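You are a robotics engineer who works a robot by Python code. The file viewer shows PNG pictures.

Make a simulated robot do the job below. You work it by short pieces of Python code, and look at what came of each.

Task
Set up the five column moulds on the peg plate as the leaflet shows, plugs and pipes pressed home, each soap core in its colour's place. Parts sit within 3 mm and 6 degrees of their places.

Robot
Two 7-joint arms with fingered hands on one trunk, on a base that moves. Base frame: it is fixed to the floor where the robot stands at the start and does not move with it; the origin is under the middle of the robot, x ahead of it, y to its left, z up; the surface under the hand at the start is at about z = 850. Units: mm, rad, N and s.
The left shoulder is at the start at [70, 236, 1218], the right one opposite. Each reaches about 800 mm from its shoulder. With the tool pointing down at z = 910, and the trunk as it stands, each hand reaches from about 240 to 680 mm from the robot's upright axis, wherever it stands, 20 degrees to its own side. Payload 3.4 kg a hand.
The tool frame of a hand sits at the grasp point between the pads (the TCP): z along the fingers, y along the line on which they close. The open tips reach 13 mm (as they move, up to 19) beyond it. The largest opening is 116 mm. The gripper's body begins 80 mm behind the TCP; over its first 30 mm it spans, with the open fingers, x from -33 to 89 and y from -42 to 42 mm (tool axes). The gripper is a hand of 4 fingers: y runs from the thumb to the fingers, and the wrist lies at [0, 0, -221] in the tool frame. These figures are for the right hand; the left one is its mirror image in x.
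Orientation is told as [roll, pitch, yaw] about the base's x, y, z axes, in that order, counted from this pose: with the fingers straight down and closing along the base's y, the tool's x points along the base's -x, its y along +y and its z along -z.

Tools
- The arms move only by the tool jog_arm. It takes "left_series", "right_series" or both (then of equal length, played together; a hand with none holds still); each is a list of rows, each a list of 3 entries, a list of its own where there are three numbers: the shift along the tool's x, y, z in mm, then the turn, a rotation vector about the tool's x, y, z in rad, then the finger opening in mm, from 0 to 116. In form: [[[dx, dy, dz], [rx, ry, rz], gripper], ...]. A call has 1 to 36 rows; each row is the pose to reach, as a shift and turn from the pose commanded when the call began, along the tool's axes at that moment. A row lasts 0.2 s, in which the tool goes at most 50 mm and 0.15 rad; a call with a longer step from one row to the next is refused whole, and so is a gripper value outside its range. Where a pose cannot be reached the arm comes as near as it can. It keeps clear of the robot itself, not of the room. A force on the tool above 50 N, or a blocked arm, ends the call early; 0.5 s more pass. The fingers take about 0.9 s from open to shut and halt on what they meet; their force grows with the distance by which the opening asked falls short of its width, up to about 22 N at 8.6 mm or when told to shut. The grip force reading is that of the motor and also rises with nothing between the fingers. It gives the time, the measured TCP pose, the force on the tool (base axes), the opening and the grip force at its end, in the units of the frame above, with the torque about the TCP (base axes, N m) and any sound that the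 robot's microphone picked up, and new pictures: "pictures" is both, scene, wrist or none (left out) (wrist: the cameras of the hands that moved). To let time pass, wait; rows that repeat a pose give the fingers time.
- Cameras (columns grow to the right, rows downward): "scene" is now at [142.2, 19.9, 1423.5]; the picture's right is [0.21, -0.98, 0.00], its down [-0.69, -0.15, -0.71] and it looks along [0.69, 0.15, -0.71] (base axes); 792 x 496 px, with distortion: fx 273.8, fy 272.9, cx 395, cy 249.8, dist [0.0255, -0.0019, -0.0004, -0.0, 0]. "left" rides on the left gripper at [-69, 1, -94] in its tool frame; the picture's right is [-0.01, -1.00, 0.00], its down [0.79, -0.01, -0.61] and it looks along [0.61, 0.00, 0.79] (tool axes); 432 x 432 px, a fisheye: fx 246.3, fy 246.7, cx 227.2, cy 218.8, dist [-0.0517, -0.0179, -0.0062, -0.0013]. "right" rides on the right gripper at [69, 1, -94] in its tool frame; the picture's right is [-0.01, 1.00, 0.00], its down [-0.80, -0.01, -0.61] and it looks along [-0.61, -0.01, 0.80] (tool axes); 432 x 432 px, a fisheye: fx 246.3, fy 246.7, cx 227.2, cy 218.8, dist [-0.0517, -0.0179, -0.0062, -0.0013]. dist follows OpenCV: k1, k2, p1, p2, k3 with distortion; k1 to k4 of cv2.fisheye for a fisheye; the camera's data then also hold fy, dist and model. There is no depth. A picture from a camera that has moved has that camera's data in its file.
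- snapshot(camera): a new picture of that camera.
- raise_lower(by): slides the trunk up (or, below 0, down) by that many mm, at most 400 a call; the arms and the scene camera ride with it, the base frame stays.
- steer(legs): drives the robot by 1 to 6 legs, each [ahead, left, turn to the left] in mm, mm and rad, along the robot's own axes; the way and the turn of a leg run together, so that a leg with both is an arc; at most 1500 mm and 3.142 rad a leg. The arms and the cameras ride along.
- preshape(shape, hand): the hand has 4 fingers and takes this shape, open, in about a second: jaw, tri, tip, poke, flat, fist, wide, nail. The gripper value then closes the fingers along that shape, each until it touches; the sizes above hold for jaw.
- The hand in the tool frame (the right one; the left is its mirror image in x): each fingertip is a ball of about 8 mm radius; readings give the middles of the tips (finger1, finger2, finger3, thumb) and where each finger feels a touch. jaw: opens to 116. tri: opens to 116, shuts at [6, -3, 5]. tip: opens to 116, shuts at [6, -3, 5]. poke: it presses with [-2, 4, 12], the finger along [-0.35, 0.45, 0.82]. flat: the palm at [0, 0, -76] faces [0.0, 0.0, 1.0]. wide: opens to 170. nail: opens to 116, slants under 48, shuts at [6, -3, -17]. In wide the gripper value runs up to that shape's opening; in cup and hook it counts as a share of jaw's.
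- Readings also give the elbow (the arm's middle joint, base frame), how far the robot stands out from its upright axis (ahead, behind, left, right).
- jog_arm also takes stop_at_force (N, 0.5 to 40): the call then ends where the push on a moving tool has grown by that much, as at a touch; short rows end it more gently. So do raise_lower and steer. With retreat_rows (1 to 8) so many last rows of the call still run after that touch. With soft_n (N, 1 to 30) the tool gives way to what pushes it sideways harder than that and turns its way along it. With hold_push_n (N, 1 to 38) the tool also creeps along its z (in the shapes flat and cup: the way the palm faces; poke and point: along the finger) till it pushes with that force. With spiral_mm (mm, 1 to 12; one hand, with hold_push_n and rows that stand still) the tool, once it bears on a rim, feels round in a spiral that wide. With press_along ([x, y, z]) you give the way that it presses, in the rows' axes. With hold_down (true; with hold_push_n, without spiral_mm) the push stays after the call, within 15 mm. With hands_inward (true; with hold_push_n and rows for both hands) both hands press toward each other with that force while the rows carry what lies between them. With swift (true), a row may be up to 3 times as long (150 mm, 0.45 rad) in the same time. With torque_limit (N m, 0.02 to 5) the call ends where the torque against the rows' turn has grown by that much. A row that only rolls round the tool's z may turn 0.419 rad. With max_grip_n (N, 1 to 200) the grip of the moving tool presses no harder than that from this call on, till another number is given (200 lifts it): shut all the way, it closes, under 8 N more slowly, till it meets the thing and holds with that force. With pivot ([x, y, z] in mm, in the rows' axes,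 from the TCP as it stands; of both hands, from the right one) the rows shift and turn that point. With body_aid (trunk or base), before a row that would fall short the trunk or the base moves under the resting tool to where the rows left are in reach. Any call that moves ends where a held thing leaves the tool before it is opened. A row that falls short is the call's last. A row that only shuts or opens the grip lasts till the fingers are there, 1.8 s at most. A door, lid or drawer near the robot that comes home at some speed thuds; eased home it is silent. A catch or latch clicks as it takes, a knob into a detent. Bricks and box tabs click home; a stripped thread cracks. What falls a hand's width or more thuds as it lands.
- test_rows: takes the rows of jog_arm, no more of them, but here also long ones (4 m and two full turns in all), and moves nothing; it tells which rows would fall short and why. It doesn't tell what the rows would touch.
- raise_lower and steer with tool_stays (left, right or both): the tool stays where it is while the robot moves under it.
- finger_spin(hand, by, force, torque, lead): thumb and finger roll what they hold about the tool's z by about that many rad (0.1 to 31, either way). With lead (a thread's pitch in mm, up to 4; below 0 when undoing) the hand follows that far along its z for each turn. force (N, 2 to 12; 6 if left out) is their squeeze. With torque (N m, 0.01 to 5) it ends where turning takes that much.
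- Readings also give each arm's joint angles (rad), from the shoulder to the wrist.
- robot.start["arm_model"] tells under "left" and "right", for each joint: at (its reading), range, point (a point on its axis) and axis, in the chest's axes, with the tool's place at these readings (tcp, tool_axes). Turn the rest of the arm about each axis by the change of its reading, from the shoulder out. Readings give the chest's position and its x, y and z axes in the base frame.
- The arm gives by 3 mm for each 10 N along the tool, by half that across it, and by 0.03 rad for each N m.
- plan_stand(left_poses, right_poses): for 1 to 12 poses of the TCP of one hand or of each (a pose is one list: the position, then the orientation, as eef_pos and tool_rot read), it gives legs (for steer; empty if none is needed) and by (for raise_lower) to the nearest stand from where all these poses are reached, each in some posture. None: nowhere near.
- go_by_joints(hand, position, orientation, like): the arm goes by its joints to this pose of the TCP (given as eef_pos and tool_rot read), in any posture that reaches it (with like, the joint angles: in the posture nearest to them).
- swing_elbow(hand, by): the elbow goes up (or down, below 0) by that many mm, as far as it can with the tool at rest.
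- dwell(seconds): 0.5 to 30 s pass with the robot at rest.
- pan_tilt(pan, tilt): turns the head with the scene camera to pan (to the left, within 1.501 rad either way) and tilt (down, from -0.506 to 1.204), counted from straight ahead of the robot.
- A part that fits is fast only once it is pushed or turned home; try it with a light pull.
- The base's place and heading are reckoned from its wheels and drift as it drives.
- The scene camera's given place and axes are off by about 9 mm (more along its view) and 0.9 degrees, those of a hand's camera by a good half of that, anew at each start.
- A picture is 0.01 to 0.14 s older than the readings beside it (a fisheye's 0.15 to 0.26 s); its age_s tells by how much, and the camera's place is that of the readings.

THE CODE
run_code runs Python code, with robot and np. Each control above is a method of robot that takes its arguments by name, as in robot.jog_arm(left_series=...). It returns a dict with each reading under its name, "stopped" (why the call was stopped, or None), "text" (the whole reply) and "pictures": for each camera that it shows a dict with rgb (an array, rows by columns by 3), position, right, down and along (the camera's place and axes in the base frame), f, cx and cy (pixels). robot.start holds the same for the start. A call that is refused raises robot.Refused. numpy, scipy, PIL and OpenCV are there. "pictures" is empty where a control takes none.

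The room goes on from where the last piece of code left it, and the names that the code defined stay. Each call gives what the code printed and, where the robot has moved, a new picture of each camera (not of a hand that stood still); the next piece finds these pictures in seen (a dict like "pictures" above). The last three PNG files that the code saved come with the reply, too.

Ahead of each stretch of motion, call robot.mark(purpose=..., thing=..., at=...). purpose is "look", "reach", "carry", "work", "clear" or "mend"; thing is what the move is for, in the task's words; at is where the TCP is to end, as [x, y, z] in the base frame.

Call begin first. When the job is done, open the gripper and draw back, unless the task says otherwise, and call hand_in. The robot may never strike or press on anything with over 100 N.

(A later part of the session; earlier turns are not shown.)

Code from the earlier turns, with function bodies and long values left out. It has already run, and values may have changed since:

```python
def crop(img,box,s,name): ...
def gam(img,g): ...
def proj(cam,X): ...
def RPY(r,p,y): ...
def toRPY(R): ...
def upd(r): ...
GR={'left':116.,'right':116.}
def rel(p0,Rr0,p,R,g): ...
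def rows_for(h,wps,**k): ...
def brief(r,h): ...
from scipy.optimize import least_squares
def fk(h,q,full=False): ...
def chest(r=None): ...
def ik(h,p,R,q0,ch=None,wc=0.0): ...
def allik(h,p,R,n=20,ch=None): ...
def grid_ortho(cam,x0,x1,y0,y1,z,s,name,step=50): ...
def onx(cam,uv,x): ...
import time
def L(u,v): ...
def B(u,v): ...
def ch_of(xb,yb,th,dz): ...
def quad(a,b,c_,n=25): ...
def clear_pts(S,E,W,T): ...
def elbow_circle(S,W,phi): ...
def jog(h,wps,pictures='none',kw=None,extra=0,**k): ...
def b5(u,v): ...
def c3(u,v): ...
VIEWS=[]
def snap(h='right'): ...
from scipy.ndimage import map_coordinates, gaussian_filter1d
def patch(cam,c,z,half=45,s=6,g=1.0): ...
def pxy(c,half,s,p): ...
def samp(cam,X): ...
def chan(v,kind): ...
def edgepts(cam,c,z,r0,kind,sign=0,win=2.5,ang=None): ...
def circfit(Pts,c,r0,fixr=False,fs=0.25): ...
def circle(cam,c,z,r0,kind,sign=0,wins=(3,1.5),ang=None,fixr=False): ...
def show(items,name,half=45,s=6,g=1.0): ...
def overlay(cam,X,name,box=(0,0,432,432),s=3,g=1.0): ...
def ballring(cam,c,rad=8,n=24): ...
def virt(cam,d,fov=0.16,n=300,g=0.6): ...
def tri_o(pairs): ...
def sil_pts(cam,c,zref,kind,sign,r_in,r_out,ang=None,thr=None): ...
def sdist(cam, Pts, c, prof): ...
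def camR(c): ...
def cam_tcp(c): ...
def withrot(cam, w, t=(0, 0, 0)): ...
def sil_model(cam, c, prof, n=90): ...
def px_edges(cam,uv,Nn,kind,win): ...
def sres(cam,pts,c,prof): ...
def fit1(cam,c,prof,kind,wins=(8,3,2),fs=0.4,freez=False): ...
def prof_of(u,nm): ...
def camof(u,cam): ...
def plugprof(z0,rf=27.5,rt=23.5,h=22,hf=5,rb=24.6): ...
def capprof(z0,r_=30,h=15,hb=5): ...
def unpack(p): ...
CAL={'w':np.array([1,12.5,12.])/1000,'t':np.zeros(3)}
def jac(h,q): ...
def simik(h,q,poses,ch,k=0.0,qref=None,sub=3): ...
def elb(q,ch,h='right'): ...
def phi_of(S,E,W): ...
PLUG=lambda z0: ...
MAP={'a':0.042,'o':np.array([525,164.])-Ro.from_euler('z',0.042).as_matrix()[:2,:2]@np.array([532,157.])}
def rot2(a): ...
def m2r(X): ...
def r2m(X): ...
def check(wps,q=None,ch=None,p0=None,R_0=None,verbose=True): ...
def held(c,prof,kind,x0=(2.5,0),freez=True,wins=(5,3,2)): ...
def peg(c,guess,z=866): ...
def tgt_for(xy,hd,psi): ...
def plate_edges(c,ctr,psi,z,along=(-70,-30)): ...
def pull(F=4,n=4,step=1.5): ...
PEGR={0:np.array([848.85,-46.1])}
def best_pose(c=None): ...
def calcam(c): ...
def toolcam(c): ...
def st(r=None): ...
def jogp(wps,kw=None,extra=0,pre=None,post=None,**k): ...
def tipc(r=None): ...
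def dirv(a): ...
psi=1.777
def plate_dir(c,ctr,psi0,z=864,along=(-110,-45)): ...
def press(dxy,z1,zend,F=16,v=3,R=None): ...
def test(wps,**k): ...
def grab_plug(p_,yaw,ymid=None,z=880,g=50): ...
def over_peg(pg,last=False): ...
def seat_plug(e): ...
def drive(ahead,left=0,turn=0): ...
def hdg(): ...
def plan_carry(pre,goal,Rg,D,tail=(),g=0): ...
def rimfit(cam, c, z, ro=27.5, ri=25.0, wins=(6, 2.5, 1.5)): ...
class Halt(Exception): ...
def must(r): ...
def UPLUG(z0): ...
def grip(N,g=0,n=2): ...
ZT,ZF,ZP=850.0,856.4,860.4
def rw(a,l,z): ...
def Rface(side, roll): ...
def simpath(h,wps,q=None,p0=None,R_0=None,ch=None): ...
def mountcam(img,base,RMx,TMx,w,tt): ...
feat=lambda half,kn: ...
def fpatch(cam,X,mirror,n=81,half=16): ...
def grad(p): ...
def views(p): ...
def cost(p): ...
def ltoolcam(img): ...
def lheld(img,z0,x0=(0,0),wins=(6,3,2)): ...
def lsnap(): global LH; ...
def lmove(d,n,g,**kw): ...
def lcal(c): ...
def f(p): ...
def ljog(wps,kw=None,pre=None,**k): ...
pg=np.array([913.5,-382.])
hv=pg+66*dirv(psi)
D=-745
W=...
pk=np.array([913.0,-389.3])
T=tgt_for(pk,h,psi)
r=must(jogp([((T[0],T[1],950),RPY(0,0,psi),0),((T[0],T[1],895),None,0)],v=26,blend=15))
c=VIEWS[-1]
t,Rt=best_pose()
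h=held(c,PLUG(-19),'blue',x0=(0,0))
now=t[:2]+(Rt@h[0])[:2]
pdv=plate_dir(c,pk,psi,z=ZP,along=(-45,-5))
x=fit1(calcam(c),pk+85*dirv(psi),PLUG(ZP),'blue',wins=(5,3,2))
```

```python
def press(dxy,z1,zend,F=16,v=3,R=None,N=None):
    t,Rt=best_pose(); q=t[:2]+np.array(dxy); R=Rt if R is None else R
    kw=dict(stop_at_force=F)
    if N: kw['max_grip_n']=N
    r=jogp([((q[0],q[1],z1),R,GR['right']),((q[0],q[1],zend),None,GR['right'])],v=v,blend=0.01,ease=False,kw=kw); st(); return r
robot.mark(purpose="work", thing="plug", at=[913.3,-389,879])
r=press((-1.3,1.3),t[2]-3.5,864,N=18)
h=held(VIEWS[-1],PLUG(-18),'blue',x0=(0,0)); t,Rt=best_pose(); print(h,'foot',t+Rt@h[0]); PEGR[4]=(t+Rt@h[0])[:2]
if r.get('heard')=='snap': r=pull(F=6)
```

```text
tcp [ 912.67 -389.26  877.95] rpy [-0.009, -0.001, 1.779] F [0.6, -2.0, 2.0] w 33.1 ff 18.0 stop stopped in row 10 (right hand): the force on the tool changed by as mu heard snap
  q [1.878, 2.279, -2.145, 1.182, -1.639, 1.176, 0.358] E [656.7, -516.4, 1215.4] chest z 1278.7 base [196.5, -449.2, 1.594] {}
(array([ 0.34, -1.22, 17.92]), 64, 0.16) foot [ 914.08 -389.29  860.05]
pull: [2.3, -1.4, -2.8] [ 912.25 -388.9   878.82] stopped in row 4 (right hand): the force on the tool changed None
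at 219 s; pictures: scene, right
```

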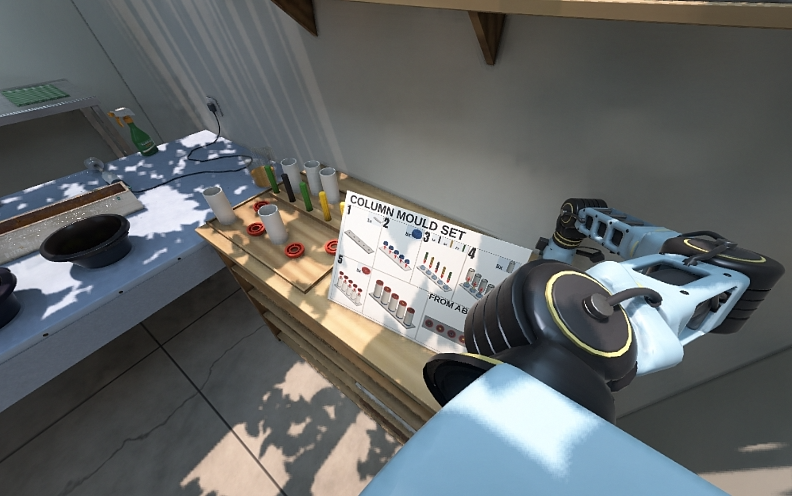

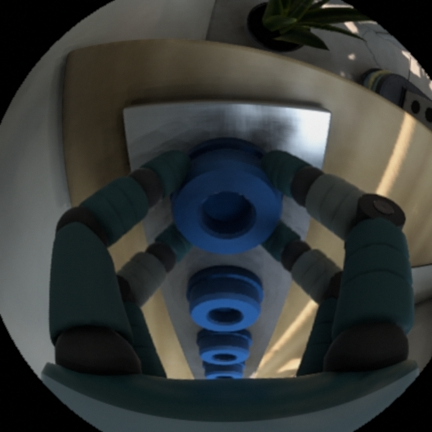

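```python
t,Rt=best_pose()
robot.mark(purpose="clear", thing="plug", at=[t[0]-35,t[1]+60,1030])
r=must(jogp([((t[0],t[1],915),None,54),((t[0]-40,t[1]+90,1030),None,70)],pre=54,v=34,blend=15))
robot.mark(purpose="reach", thing="green soap core", at=[716,376,974])
r=must(upd(robot.preshape(shape='tri',hand='right'))); GR['right']=116; print(r['right_fingertips'],r['right_grip_width'])
r=must(drive(380))
cc=calcam(VIEWS[-1])
print('plug1',fit1(cc,(849,-52),PLUG(ZP),'blue',wins=(10,3,2))[::2])
```

```text
[[19.0, 65.7, 5.0], [-19.3, 66.6, 5.0], [-19.0, -65.6, 5.1], [17.7, -66.4, 5.1]] 115.8
tcp [ 861.85  102.03 1028.52] rpy [-0.0, 0.007, 1.778] F [0.4, 0.2, -0.5] w 115.9 ff 0.0 stop None heard None
  q [1.616, 2.267, -1.656, 1.581, -1.604, 1.52, 0.7] E [652.3, -124.8, 1266.4] chest z 1275.8 base [185.6, -48.4, 1.592] {}
plug1 (array([851.46, -56.76,   0.  ]), 0.1684893450778235)
at 225 s; pictures: scene, right, left
```

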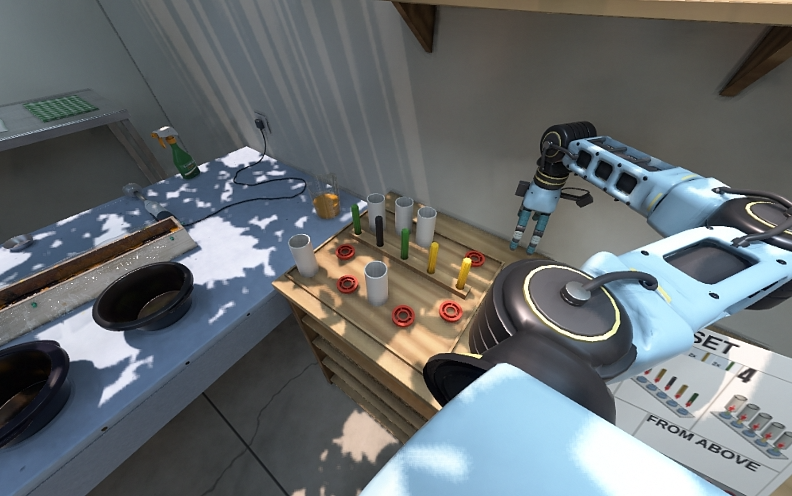

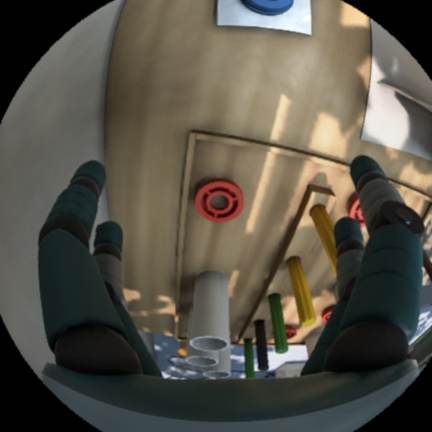

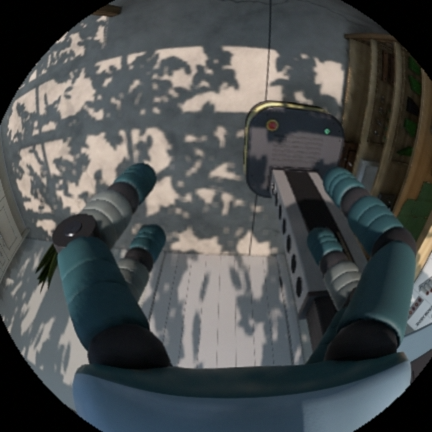

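```python
def setmap(a,pm,pr): MAP['a']=a; MAP['o']=np.array(pr,float)-rot2(a)@np.array(pm,float)
setmap(0.02,(847,-73),(851,-56)); psi=1.752
cg=m2r(np.array([726,358.])); print(cg)
W=[((770,300,1030),RPY(0,0,psi),56),((cg[0],cg[1]+3,1012),None,48)]
_=check(W+[((cg[0],cg[1],974),None,0)],verbose=False)
r=must(jogp(W,v=36,blend=20)); st(); print(r['right_fingertips'])
cc=calcam(VIEWS[-1]); show([(cc,cg,983.4,[])],'a.png',half=30,s=14,g=0.7)
```

```text
[721.4  372.49]
worst leaflet/shelf/limit/reach/hand [ 66.    97.     0.32 464.51 164.97] end E [ 692.   78. 1268.] phi 80 [ 1.55  1.51 -1.79  1.48 -1.55  1.33  1.39]
tcp [ 721.5   373.91 1011.98] rpy [0.0, -0.006, 1.75] F [-0.9, 0.9, 0.1] w 48.3 ff 0.0 stop None heard None
  q [1.552, 1.532, -1.676, 1.51, -1.566, 1.44, 1.389] E [691.7, 67.9, 1273.0] chest z 1275.9 base [186.9, -49.3, 1.592] {}
[[18.6, 31.7, 5.7], [-18.8, 31.3, 4.8], [-18.9, -32.0, 3.8], [18.5, -31.9, 4.6]]
at 228 s; pictures: scene, right, a.png
```

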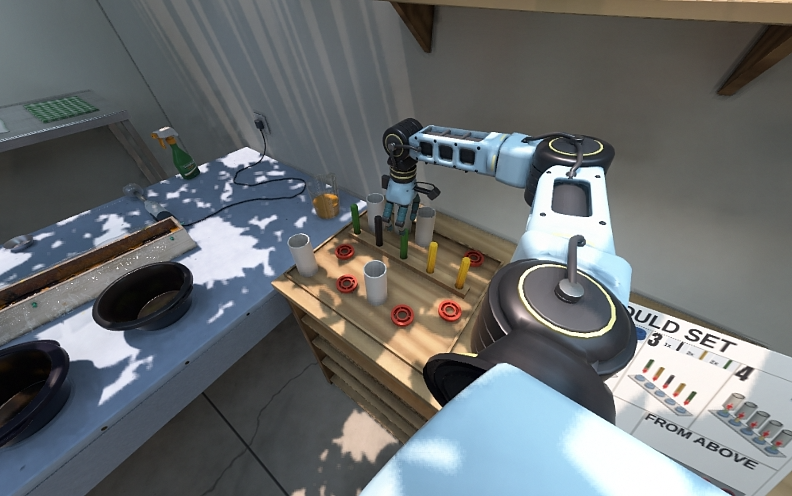

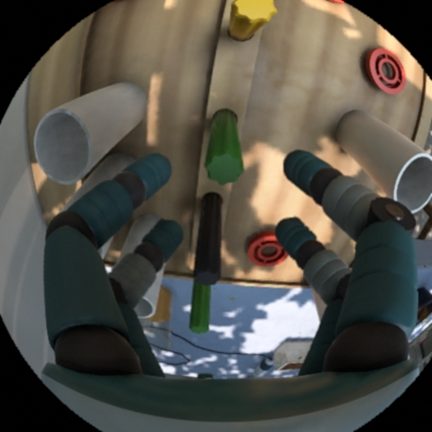

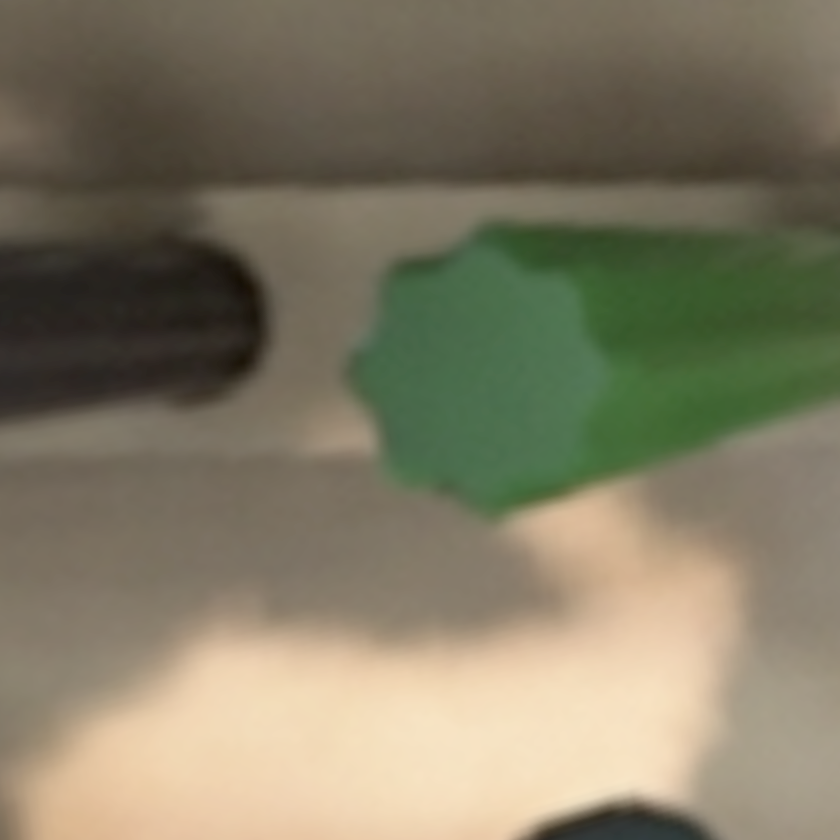

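```python
RG=VIEWS[-1]
r=must(upd(robot.jog_arm(right_series=[[[0,0,0],[0,0,0],30.]]*2))); GR['right']=30; snap(); print(r['right_fingertips'],r['right_grip_width'])
show([(calcam(RG),(724,368),871,[])],'a.png',half=30,s=12,g=0.7)
```

```text
[[19.2, 22.2, 5.5], [-18.6, 22.2, 4.8], [-19.1, -21.3, 5.7], [18.4, -23.2, 6.0]] 29.0
at 229 s; pictures: scene, right, a.png
```

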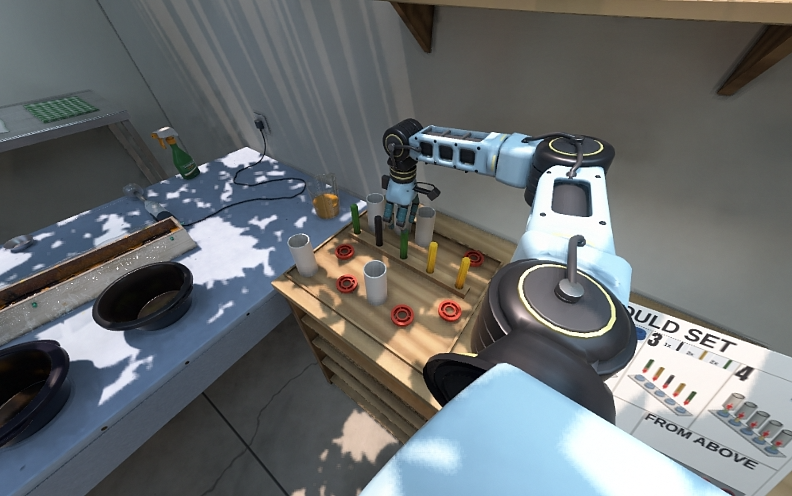

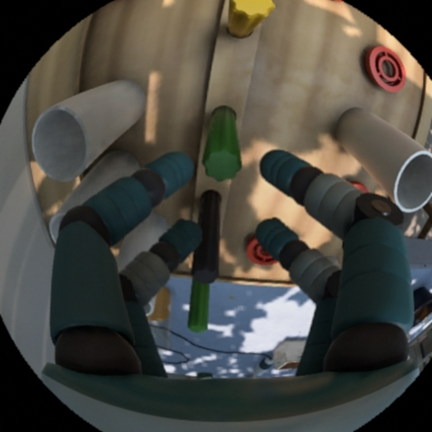

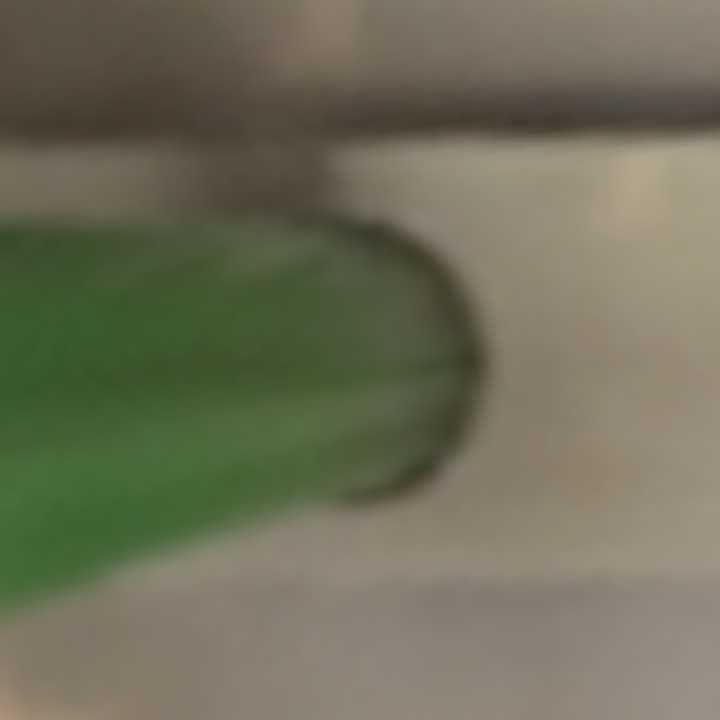

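```python
def track(cam,model,p0,wins=(5,2.5,1.5),prior=None,fs=0.35):
    """model(p)-> 3D points, 3D tangents; fits p to the strongest colour edges along the picture normals"""
    p=np.array(p0,float); im=cam['rgb'].astype(float)
    for w in wins:
        X,Tn=model(p); uv=proj(cam,X); T=proj(cam,X+0.1*Tn)-uv; T/=np.linalg.norm(T,axis=1,keepdims=True); Nn=np.c_[T[:,1],-T[:,0]]
        s=np.arange(-w-1.6,w+1.61,0.1); Q=uv[:,None]+s[None,:,None]*Nn[:,None]
        v=np.stack([map_coordinates(im[...,k],[Q[...,1],Q[...,0]],order=1,mode='nearest') for k in range(3)],-1)
        g=np.linalg.norm(gaussian_filter1d(np.sqrt(v+8),7,axis=1,order=1),axis=2)[:,16:-16]; k=g.argmax(1); ok=(k>0)&(k<g.shape[1]-1)
        pts=uv+s[16:-16][k][:,None]*Nn; wt=np.clip(g.max(1)/np.median(g.max(1)),0.2,1.2)*ok
        def f(q):
            e=((proj(cam,model(q)[0])-pts)*Nn).sum(1)*wt
            return e if prior is None else np.r_[e,prior(q)]
        sol=least_squares(f,p,loss='cauchy',f_scale=fs if w<4 else 1.0); p=sol.x
    e=np.abs(sol.fun[:len(ok)][ok])
    return p,round(float(np.median(e)),2),round(float((e<0.7).sum()/len(ok)),2)
CR,Cr=10.7,9.2
def core_model(cam,top,bot,phase,end='top',span=(0.08,0.85),halfang=85):
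    top=np.array(top,float); bot=np.array(bot,float); o=cam['position']; ax=(top-bot)/np.linalg.norm(top-bot)
    ang=phase+np.arange(16)*np.pi/8; rad=np.where(np.arange(16)%2==0,CR,Cr); V=np.c_[rad*np.cos(ang),rad*np.sin(ang),np.zeros(16)]
    d=(top+bot)/2-o; d[2]=0; d/=np.linalg.norm(d); n=np.array([-d[1],d[0],0]); X=[];Tn=[]
    for sg in (1,-1):
        dist=np.linalg.norm((top-o)[:2]); j=np.argmax(sg*(V@n)/(dist+V@d))
        for s in np.linspace(*span,14): X.append(top+(bot-top)*s+V[j]); Tn.append(ax)
    c=top if end=='top' else bot; dd=core_model.dref*(1 if end=='top' else -1)
    for j in range(16):
        a,b=V[j],V[(j+1)%16]; m=(a+b)/2
        if np.cos(core_model.pref+(j+0.5)*np.pi/8)*dd[0]+np.sin(core_model.pref+(j+0.5)*np.pi/8)*dd[1]>np.cos(np.radians(halfang)):
            for s in (0.3,0.7): X.append(c+a+(b-a)*s); Tn.append((b-a)/np.linalg.norm(b-a))
    return np.array(X),np.array(Tn)
def fit_standing(c,g,ztop,zbot,phase,wins=(8,3,1.5),name=None,halfang=100,span=(0.08,0.85)):
    cc=calcam(c); d=np.array(g[:2])-cc['position'][:2]; core_model.dref=d/np.linalg.norm(d); core_model.pref=phase
    m=lambda p:core_model(cc,(p[0],p[1],ztop+p[2]),(p[0]+p[4],p[1]+p[5],zbot),phase+p[3]/20,halfang=halfang,span=span)
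    p,e,fr=track(cc,m,[g[0],g[1],0,0,0,0],wins,prior=lambda q:np.r_[q[2]*1.0,q[3]*0.2,q[4]*0.3,q[5]*1.0])
    if name:
        uv=proj(cc,m(p)[0]); b=np.r_[uv.min(0)-12,uv.max(0)+12].astype(int); overlay(cc,m(p)[0],name,tuple(b),6,0.7)
    return p,e,fr
for c in (RG,VIEWS[-1]): print(fit_standing(c,(724.6,368.3),982.5,872,0.02,name='a.png'),best_pose(c)[0])
```

```text
(array([724.74, 367.9 ,  -0.  ,   0.14,  -0.32,   0.14]), 0.16, 0.96) [ 721.5   373.91 1011.98]
(array([726.47, 366.55,   0.21,  -0.05,  -0.44,   0.01]), 0.1, 0.96) [ 721.48  374.77 1011.32]
at 229 s; pictures: a.png
```

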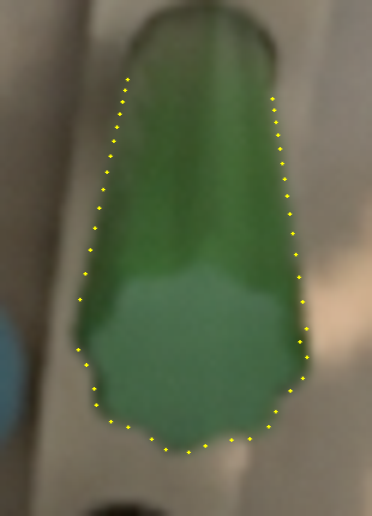

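```python
CAL['t']=np.array([-6.3,-2.5,3.6])
_snap0=snap
def snap(h='right'):
    time.sleep(0.45); return _snap0(h)
ZC=982.5
def pinch_core(g,name,ph=0.02,N=10):
    y=ph+np.radians(67.5); T=np.array(g[:2])+19*dirv(y)
    robot.mark(purpose="reach", thing=name, at=[T[0],T[1],ZC-9])
    r=must(jogp([((T[0],T[1],ZC+20),RPY(0,0,y),40),((T[0],T[1],ZC-9),None,40)],v=16,w=0.13,blend=4)); st()
    p,e,fr=fit_standing(VIEWS[-1],g,ZC,872,ph,wins=(6,3,1.5),name='a.png'); t,Rt=best_pose(); k=Rt.T@(np.r_[p[:2],ZC+p[2]]-t); print('core top in tool',k,p,e,fr)
    return k
k=pinch_core((726.3,367.3),'green soap core')
```

```text
tcp [733.57 383.72 975.95] rpy [-0.0, 0.006, 1.199] F [0.9, 1.0, 0.0] w 39.0 ff 0.0 stop None heard None
  q [1.457, 1.457, -1.682, 1.382, -1.541, 1.351, 1.887] E [686.4, 91.6, 1264.7] chest z 1276.0 base [186.9, -49.3, 1.592] {}
core top in tool [19.69 -0.41 -6.22] [726.81 365.26  -0.22  -0.96  -0.61   0.24] 0.2 0.78
at 231 s; pictures: scene, right, a.png
```

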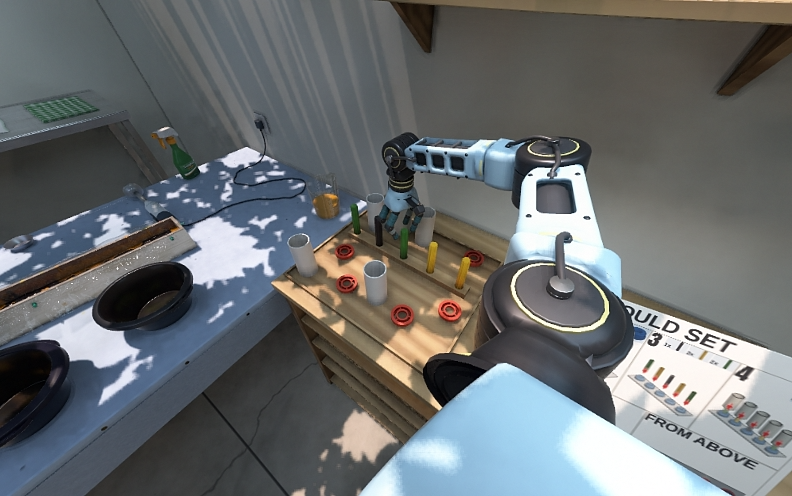

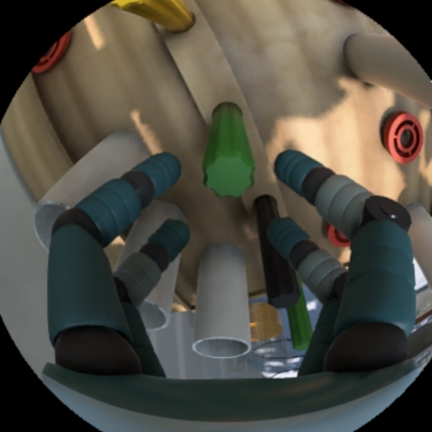

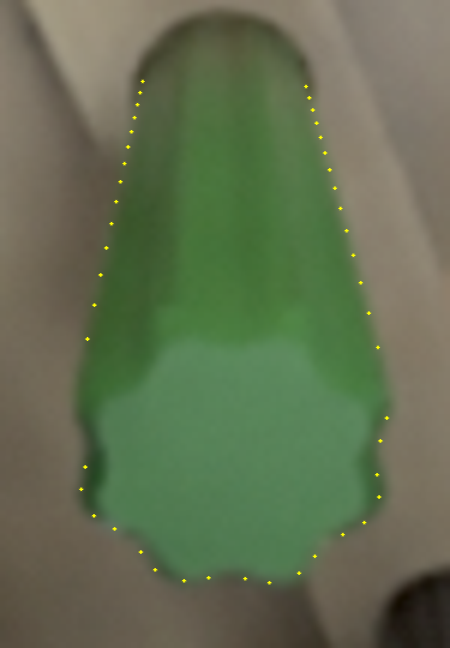

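```python
def close_core(k,N=10,depth=-9.5):
    d=[float(k[0]-19),float(k[1]),float(k[2]-depth)]
    r=must(upd(robot.jog_arm(right_series=[[d,[0,0,0],GR['right']]]*2+[[d,[0,0,0],0.]]*4,max_grip_n=N))); GR['right']=0; snap(); st(); print(r['right_fingertips'],r.get('right_touch')); return r
r=close_core(k)
crop(gam(VIEWS[-1]['rgb'],0.7),(130,80,330,280),4,'a.png')
```

```text
tcp [733.23 383.44 971.8 ] rpy [0.0, 0.005, 1.199] F [0.1, -0.5, -0.3] w 13.5 ff 9.8 stop None heard None
  q [1.447, 1.457, -1.686, 1.382, -1.539, 1.339, 1.887] E [686.4, 91.6, 1264.7] chest z 1275.9 base [186.9, -49.3, 1.592] {'right_mean force': [0.02, 0.05, 0.03]}
[[19.4, 15.2, 4.1], [-18.8, 4.8, 3.9], [-18.9, -5.4, 5.1], [17.8, -15.6, 3.5]] [[17.3, 11.8, 3.6], None, None, [19.5, -11.0, 4.1]]
at 234 s; pictures: scene, right, a.png
```

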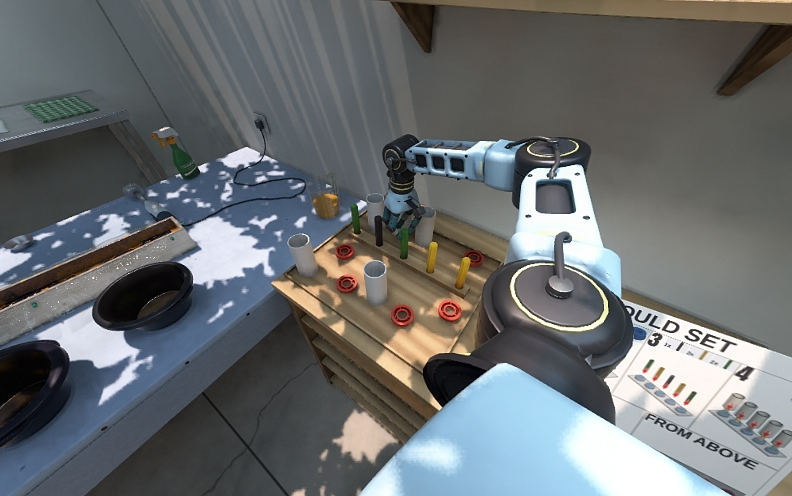

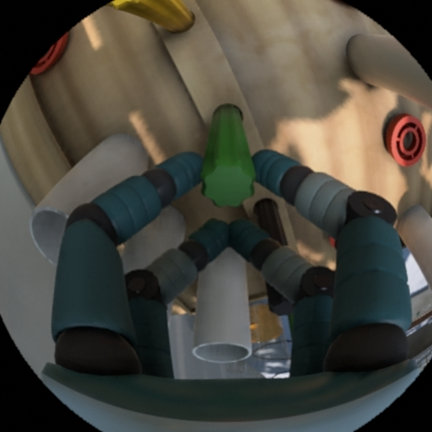

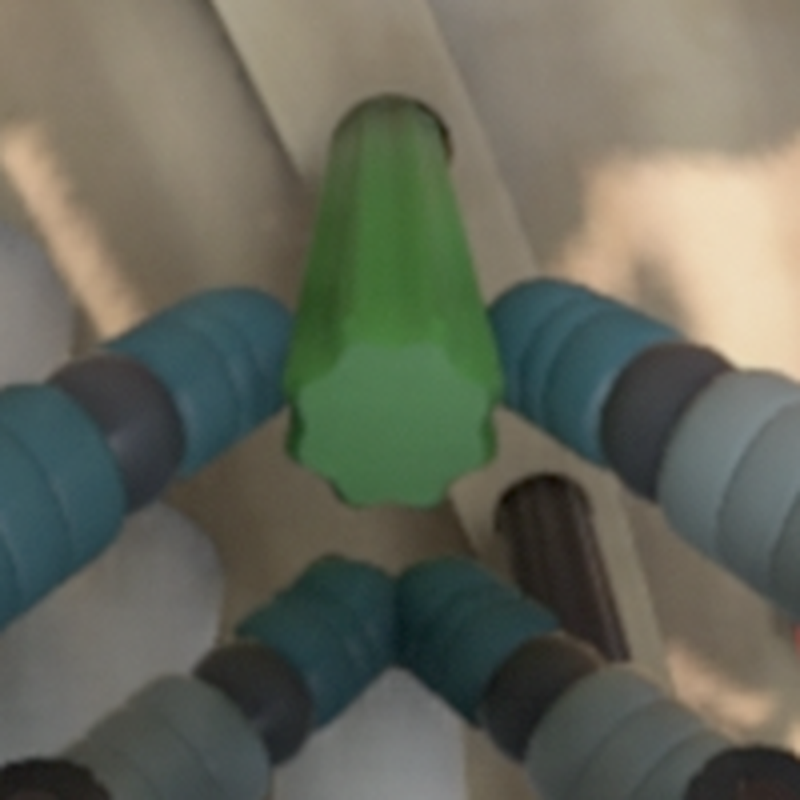

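```python
PL=lambda i: np.array([851.3,-56.5])-85*i*dirv(psi)
yp=psi-np.radians(22.5); Rp=RPY(0,0,yp)
t,Rt=best_pose(); hv=PL(4)+62.7*dirv(yp); D=-200; print(PL(4))
robot.mark(purpose="carry", thing="green soap core", at=[PL(4)[0]+4,PL(4)[1]+19,985])
r=must(jogp([((t[0],t[1],1015),Rt,0)],v=12)); st()
W=plan_carry([((777,372,1022),None,0),((790,270,1022),None,0),((880,80,1022),Rp,0)],(hv[0],hv[1],1018),Rp,D,[((PL(4)[0]+4,PL(4)[1]+19,980),None,0)])
crop(gam(VIEWS[-1]['rgb'],0.7),(170,80,290,220),6,'a.png')
```

```text
[ 912.57 -390.93]
tcp [ 734.57  382.35 1015.3 ] rpy [0.0, 0.004, 1.199] F [0.7, 0.9, -0.3] w 13.5 ff 11.0 stop None heard None
  q [1.506, 1.487, -1.62, 1.414, -1.559, 1.463, 1.89] E [687.8, 85.6, 1268.2] chest z 1275.9 base [186.9, -49.3, 1.592] {}
worst leaflet/shelf/limit/reach/hand [ 82.    65.     0.1  523.16 143.84] end E [ 621. -167. 1275.] phi 83 [ 1.55  2.46 -1.71  1.09 -1.49  1.45  0.43]
drive clearance [ 83.    81.   176.56]
worst leaflet/shelf/limit/reach/hand [ 75.   127.     0.06 532.54 177.47] end E [ 617. -374. 1256.] phi 82 [ 1.63  2.5  -1.8   1.01 -1.51  1.38  0.31]
at 235 s; pictures: scene, right, a.png
```

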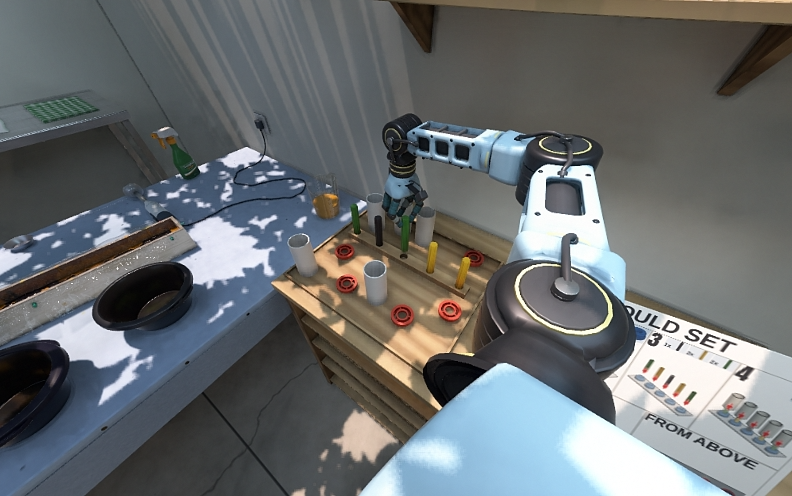

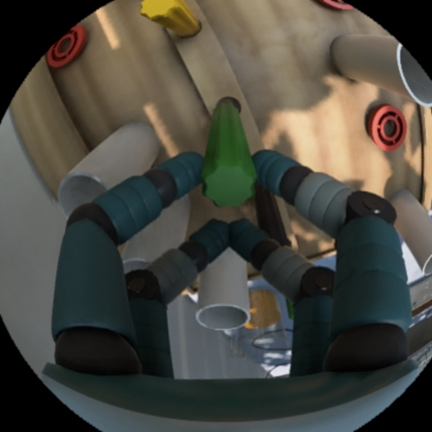

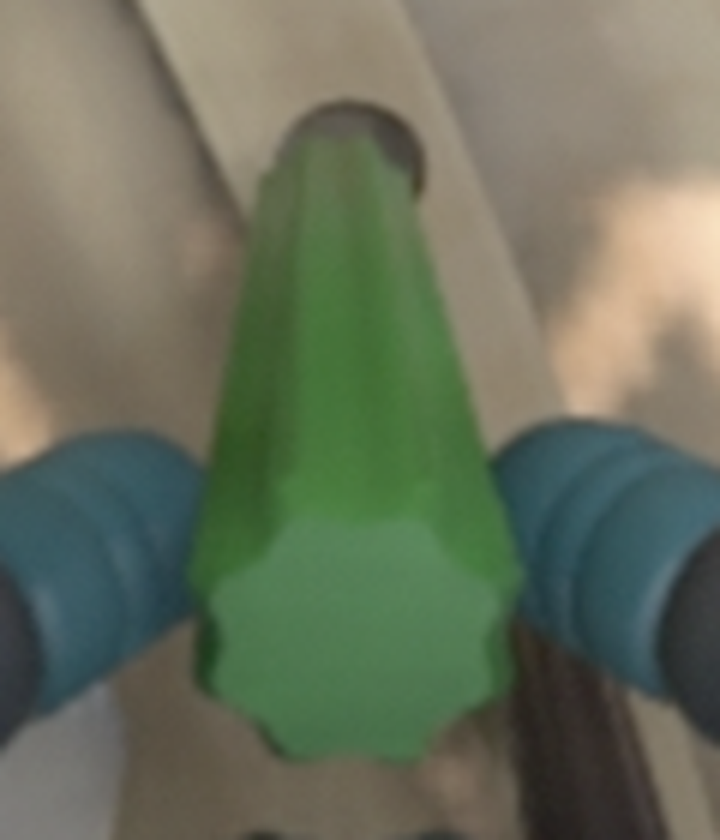

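```python
D=-255
W=plan_carry([((777,372,1022),None,0),((790,270,1022),None,0),((880,80,1022),Rp,0)],(hv[0],hv[1],1018),Rp,D,[((PL(4)[0]+4,PL(4)[1]+19,980),None,0)])
r=must(jogp(W,v=30,blend=14)); st()
r=must(drive(D))
crop(gam(VIEWS[-1]['rgb'],0.7),(160,10,300,220),5,'a.png')
x=fit1(calcam(VIEWS[-1]),PL(4),PLUG(ZP),'blue',wins=(10,3,2)); print(x[0],len(x[1]),x[2])
```

```text
worst leaflet/shelf/limit/reach/hand [ 82.    62.     0.15 508.61 143.69] end E [ 629. -158. 1277.] phi 83 [ 1.54  2.42 -1.7   1.2  -1.5   1.44  0.58]
drive clearance [ 83.    62.   176.56]
worst leaflet/shelf/limit/reach/hand [ 94.   125.     0.09 513.77 177.47] end E [ 622. -425. 1261.] phi 81 [ 1.61  2.48 -1.8   1.16 -1.52  1.37  0.49]
tcp [ 917.65  -74.89 1017.43] rpy [-0.003, 0.0, 1.355] F [-0.1, 0.7, -1.5] w 13.5 ff 10.0 stop None heard None
  q [1.602, 2.429, -1.676, 1.215, -1.567, 1.478, 0.593] E [624.7, -158.6, 1263.9] chest z 1274.7 base [186.9, -49.3, 1.592] {}
tcp [ 926.03 -328.7  1016.93] rpy [-0.003, -0.003, 1.353] F [-0.7, -0.1, -0.7] w 13.5 ff 10.1 stop None heard None
  q [1.602, 2.426, -1.676, 1.216, -1.569, 1.478, 0.599] E [631.7, -412.0, 1262.1] chest z 1274.0 base [193.5, -300.8, 1.588] {}
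[ 913.1  -402.29    0.  ] 90 0.11171047705279216
at 242 s; pictures: scene, right, left, a.png
```

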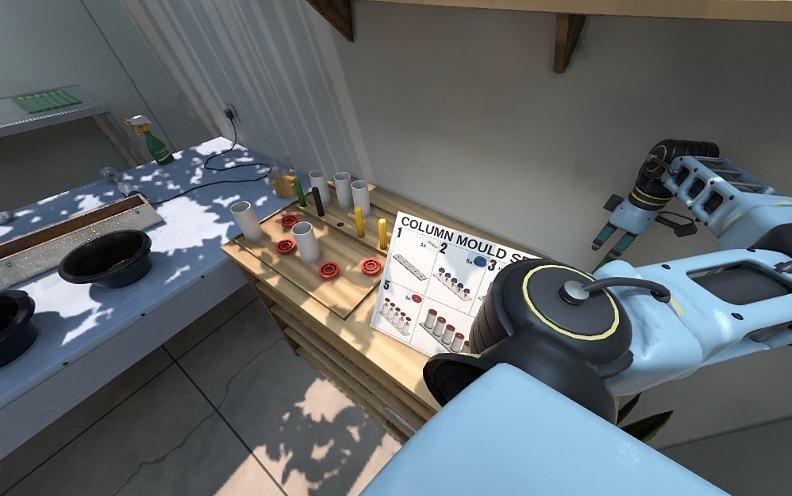

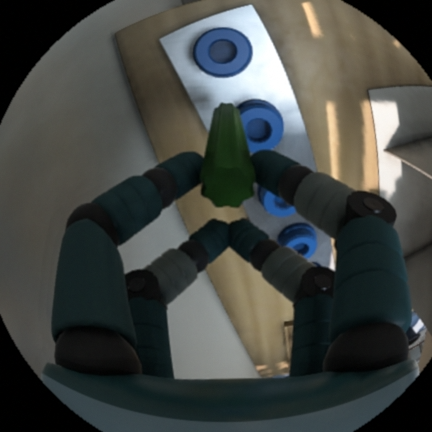

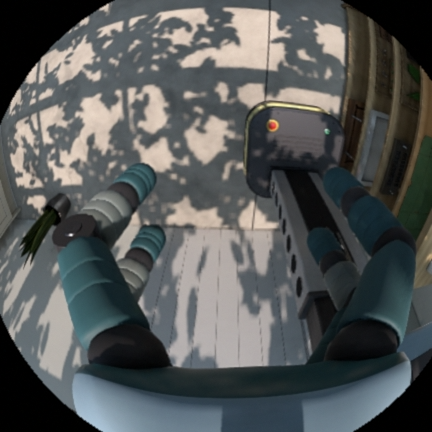

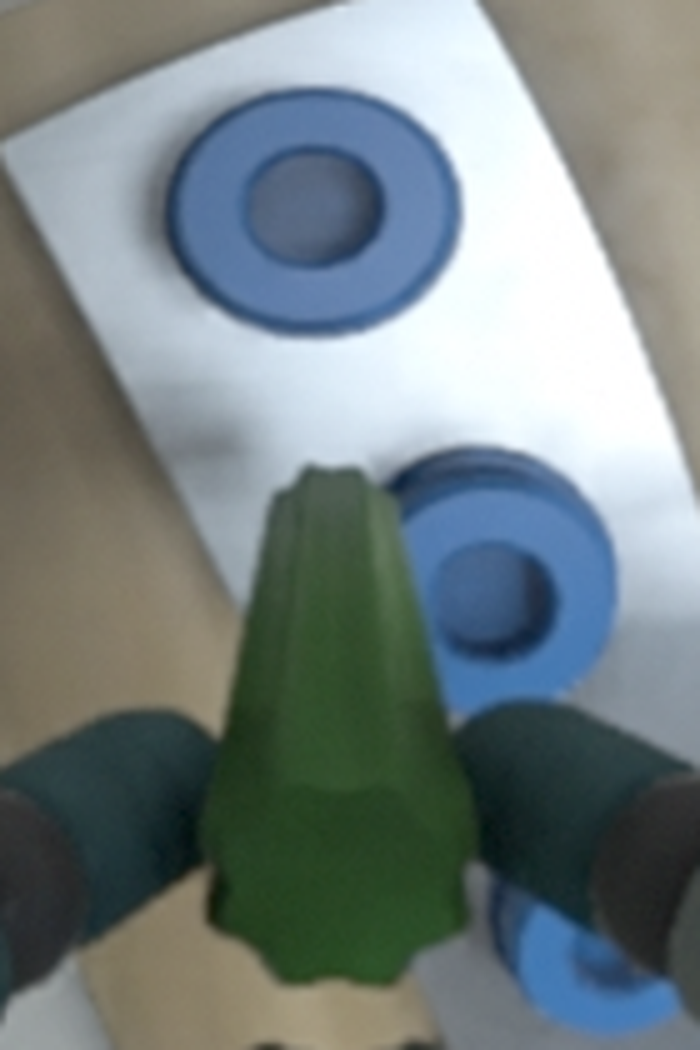

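```python
CL=125.
def held_core(c,L=None,name=None,p0=None):
    cc=toolcam(c); ph=np.pi/8
    def m(p):
        top=np.array([p[0],p[1],p[2]]); bot=np.array([p[3],p[4],p[2]-p[6]])
        core_model.dref=np.array([1.,0]); core_model.pref=ph
        X1,T1=core_model(cc,top,bot,ph+p[5]/20,'top',span=(0.3,0.97),halfang=70)
        X2,T2=core_model(cc,top,bot,ph+p[5]/20,'bot',span=(0.3,0.97),halfang=60)
        return np.r_[X1,X2[28:]],np.r_[T1,T2[28:]]
    p0=np.array([-19,0,10,-19,0,0,CL]) if p0 is None else p0
    p,e,fr=track(cc,m,p0,(4,2.5,1.5),prior=lambda q:np.r_[(q[2]-p0[2])*0.3,q[5]*0.2,(q[6]-CL)*(5 if L else 0.02)])
    if name: overlay(cc,m(p)[0],name,(180,85,280,220),6,0.7)
    return p,e,fr
for c in VIEWS[-4:]: print(held_core(c,name='a.png'),held_core(c,L=1)[0])
print(VIEWS[-1]['position'])
```

```text
(array([-15.61,  -0.99,   7.75, -22.09,   0.63,  -0.04,  93.48]), 0.29, 0.81) [-18.28  -0.77  11.33 -16.99   0.    -0.75 125.  ]
(array([-19.01,  -0.84,  12.46, -14.63,   0.29,  -0.05, 180.08]), 0.19, 0.71) [-16.16  -1.     8.65 -22.34   0.86   0.08 125.  ]
(array([-17.78,  -0.48,  10.53, -18.66,  -0.82,  -1.11, 116.03]), 0.17, 0.77) [-17.97  -0.54  10.9  -17.35  -0.88  -0.65 125.  ]
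(array([-17.17,  -0.85,   9.94, -17.61,  -0.2 ,  -0.67, 121.02]), 0.1, 0.98) [-17.57  -0.84  10.51 -17.05  -0.24  -0.7  125.  ]
[ 910.  -396.3 1110.9]
at 242 s; pictures: a.png
```

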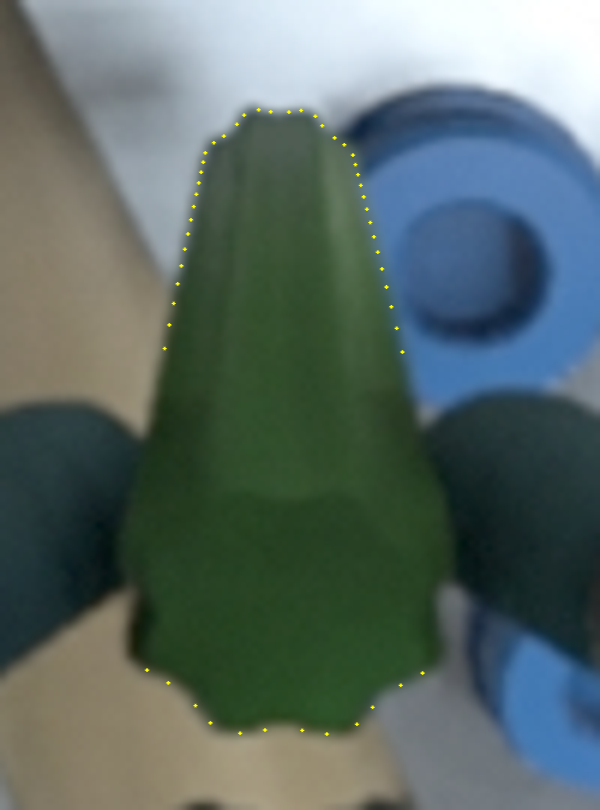

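```python
CL=123.
def core_foot(c,name=None):
    p,e,fr=held_core(c,L=1,name=name); return np.array([-p[3],p[4],p[6]-p[2]]),np.array([-p[0],p[1],-p[2]]),e,fr
def over_hole(pk,foot):
    T=tgt_for(pk,foot,yp)
    r=must(jogp([((T[0],T[1],ZP+24.3+12+foot[2]),Rp,0),((T[0],T[1],ZP+24.3+7+foot[2]),None,0)],v=20,blend=4)); st()
    c=VIEWS[-1]; t,Rt=best_pose(); f=core_foot(c,'a.png'); x=fit1(calcam(c),pk,PLUG(ZP),'blue',wins=(5,3,2)); now=t+Rt@f[0]
    print('foot',f,'at',now,'plug',x[0],len(x[1]),round(x[2],2),'err',x[0][:2]-now[:2]); return x[0][:2]-now[:2],f
f=core_foot(VIEWS[-1]); print(f)
e,f=over_hole(x[0][:2],f[0])
```

```text
(array([ 17.33,  -0.23, 112.75]), array([ 17.39,  -0.86, -10.25]), 0.07, 0.98)
tcp [ 915.12 -384.81 1004.05] rpy [0.002, 0.003, 1.361] F [0.3, 0.0, -0.3] w 13.5 ff 9.6 stop None heard None
  q [1.606, 2.513, -1.714, 1.162, -1.552, 1.449, 0.452] E [615.8, -426.8, 1263.2] chest z 1275.1 base [193.5, -301.2, 1.588] {}
foot (array([ 17.74,  -0.17, 112.98]), array([ 17.21,  -0.85, -10.02]), 0.25, 0.87) at [ 911.31 -402.54  891.13] plug [ 911.26 -396.07   -0.  ] 68 0.1 err [-0.05  6.47]
at 244 s; pictures: scene, right, left, a.png
```

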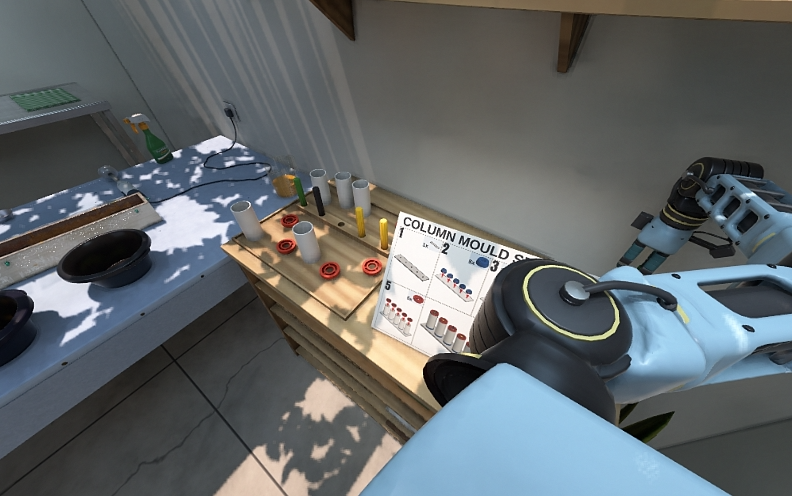

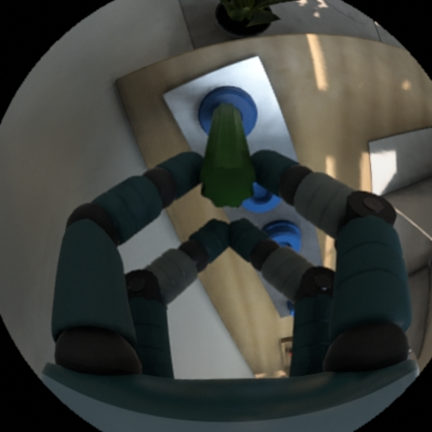

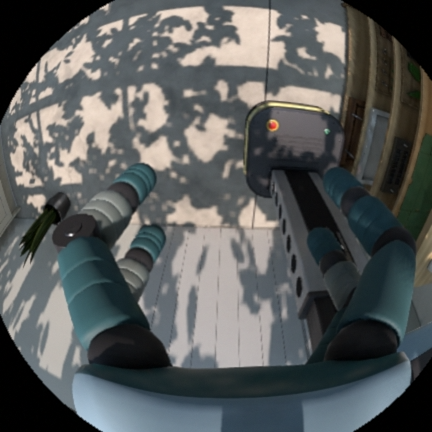

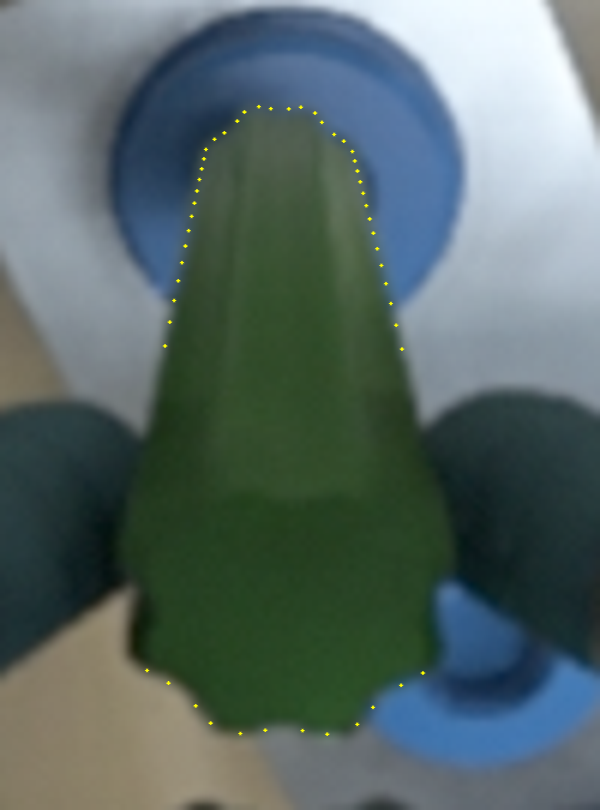

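```python
def recheck(pk,e,dz=0):
    t,Rt=best_pose(); d=Rt.T@np.r_[e,dz]
    r=must(upd(robot.jog_arm(right_series=[[list(map(float,d*s)),[0,0,0],GR['right']] for s in (0.6,1,1)]))); snap(); st()
    c=VIEWS[-1]; t,Rt=best_pose(); f=core_foot(c); x=fit1(calcam(c),pk,PLUG(ZP),'blue',wins=(5,3,2)); now=t+Rt@f[0]
    print('foot',f,'at',now,'plug',x[0],len(x[1]),round(x[2],2),'err',x[0][:2]-now[:2]); return x[0][:2]-now[:2],f
e,f=recheck((911.3,-396.1),e,-2.5)
crop(gam(VIEWS[-1]['rgb'],0.7),(185,75,275,165),8,'a.png')
```

```text
tcp [ 914.93 -377.02 1003.13] rpy [0.003, 0.005, 1.362] F [-0.4, -0.3, -1.0] w 13.5 ff 9.7 stop None heard None
  q [1.606, 2.505, -1.719, 1.176, -1.553, 1.443, 0.473] E [619.9, -424.2, 1262.8] chest z 1275.1 base [193.5, -301.1, 1.588] {}
foot (array([ 20.28,  -0.21, 114.57]), array([16.12, -0.88, -8.43]), 0.28, 0.87) at [ 910.48 -397.45  888.67] plug [ 911.85 -393.41    0.  ] 69 0.11 err [1.37 4.04]
at 244 s; pictures: scene, right, a.png
```

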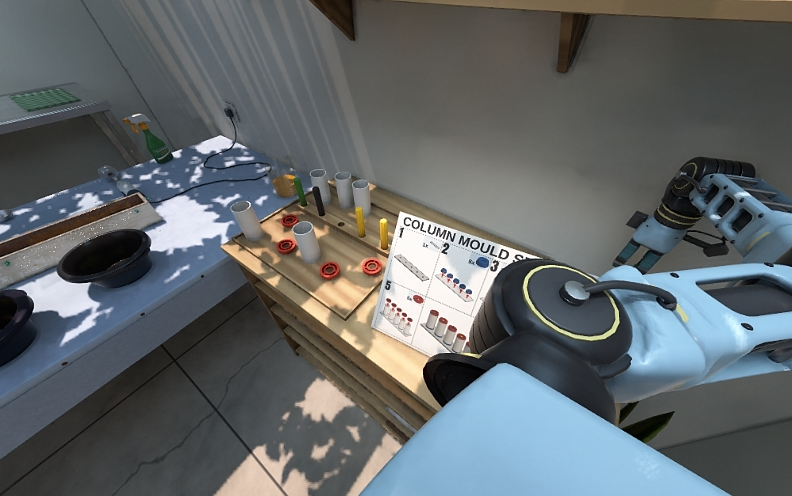

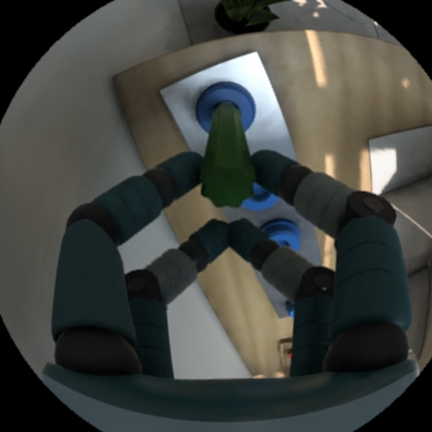

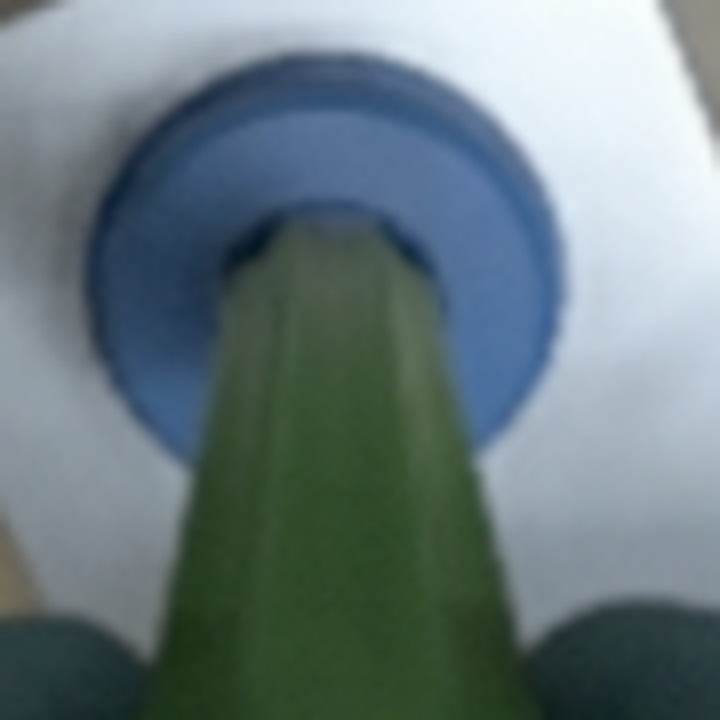

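```python
FOOT=np.array([17.4,-0.2,112.8])
def hole_err(pk,foot=None):
    c=VIEWS[-1]; t,Rt=best_pose(); x=fit1(calcam(c),pk,PLUG(ZP),'blue',wins=(6,3,2)); now=t+Rt@(FOOT if foot is None else foot)
    print('foot at',now,'plug',x[0],len(x[1]),round(x[2],2),'err',x[0][:2]-now[:2],'age',c['age_s']); return x[0][:2]-now[:2]
hole_err((911.8,-393.4))
r=upd(robot.dwell(seconds=0.5)); _snap0(); e=hole_err((911.8,-393.4))
```

```text
foot at [ 911.08 -394.62  890.43] plug [ 911.85 -393.41    0.  ] 69 0.11 err [0.78 1.21] age 0.196
foot at [ 911.   -394.45  890.39] plug [ 911.72 -395.1     0.  ] 70 0.14 err [ 0.72 -0.65] age 0.206
at 245 s; pictures: scene
```

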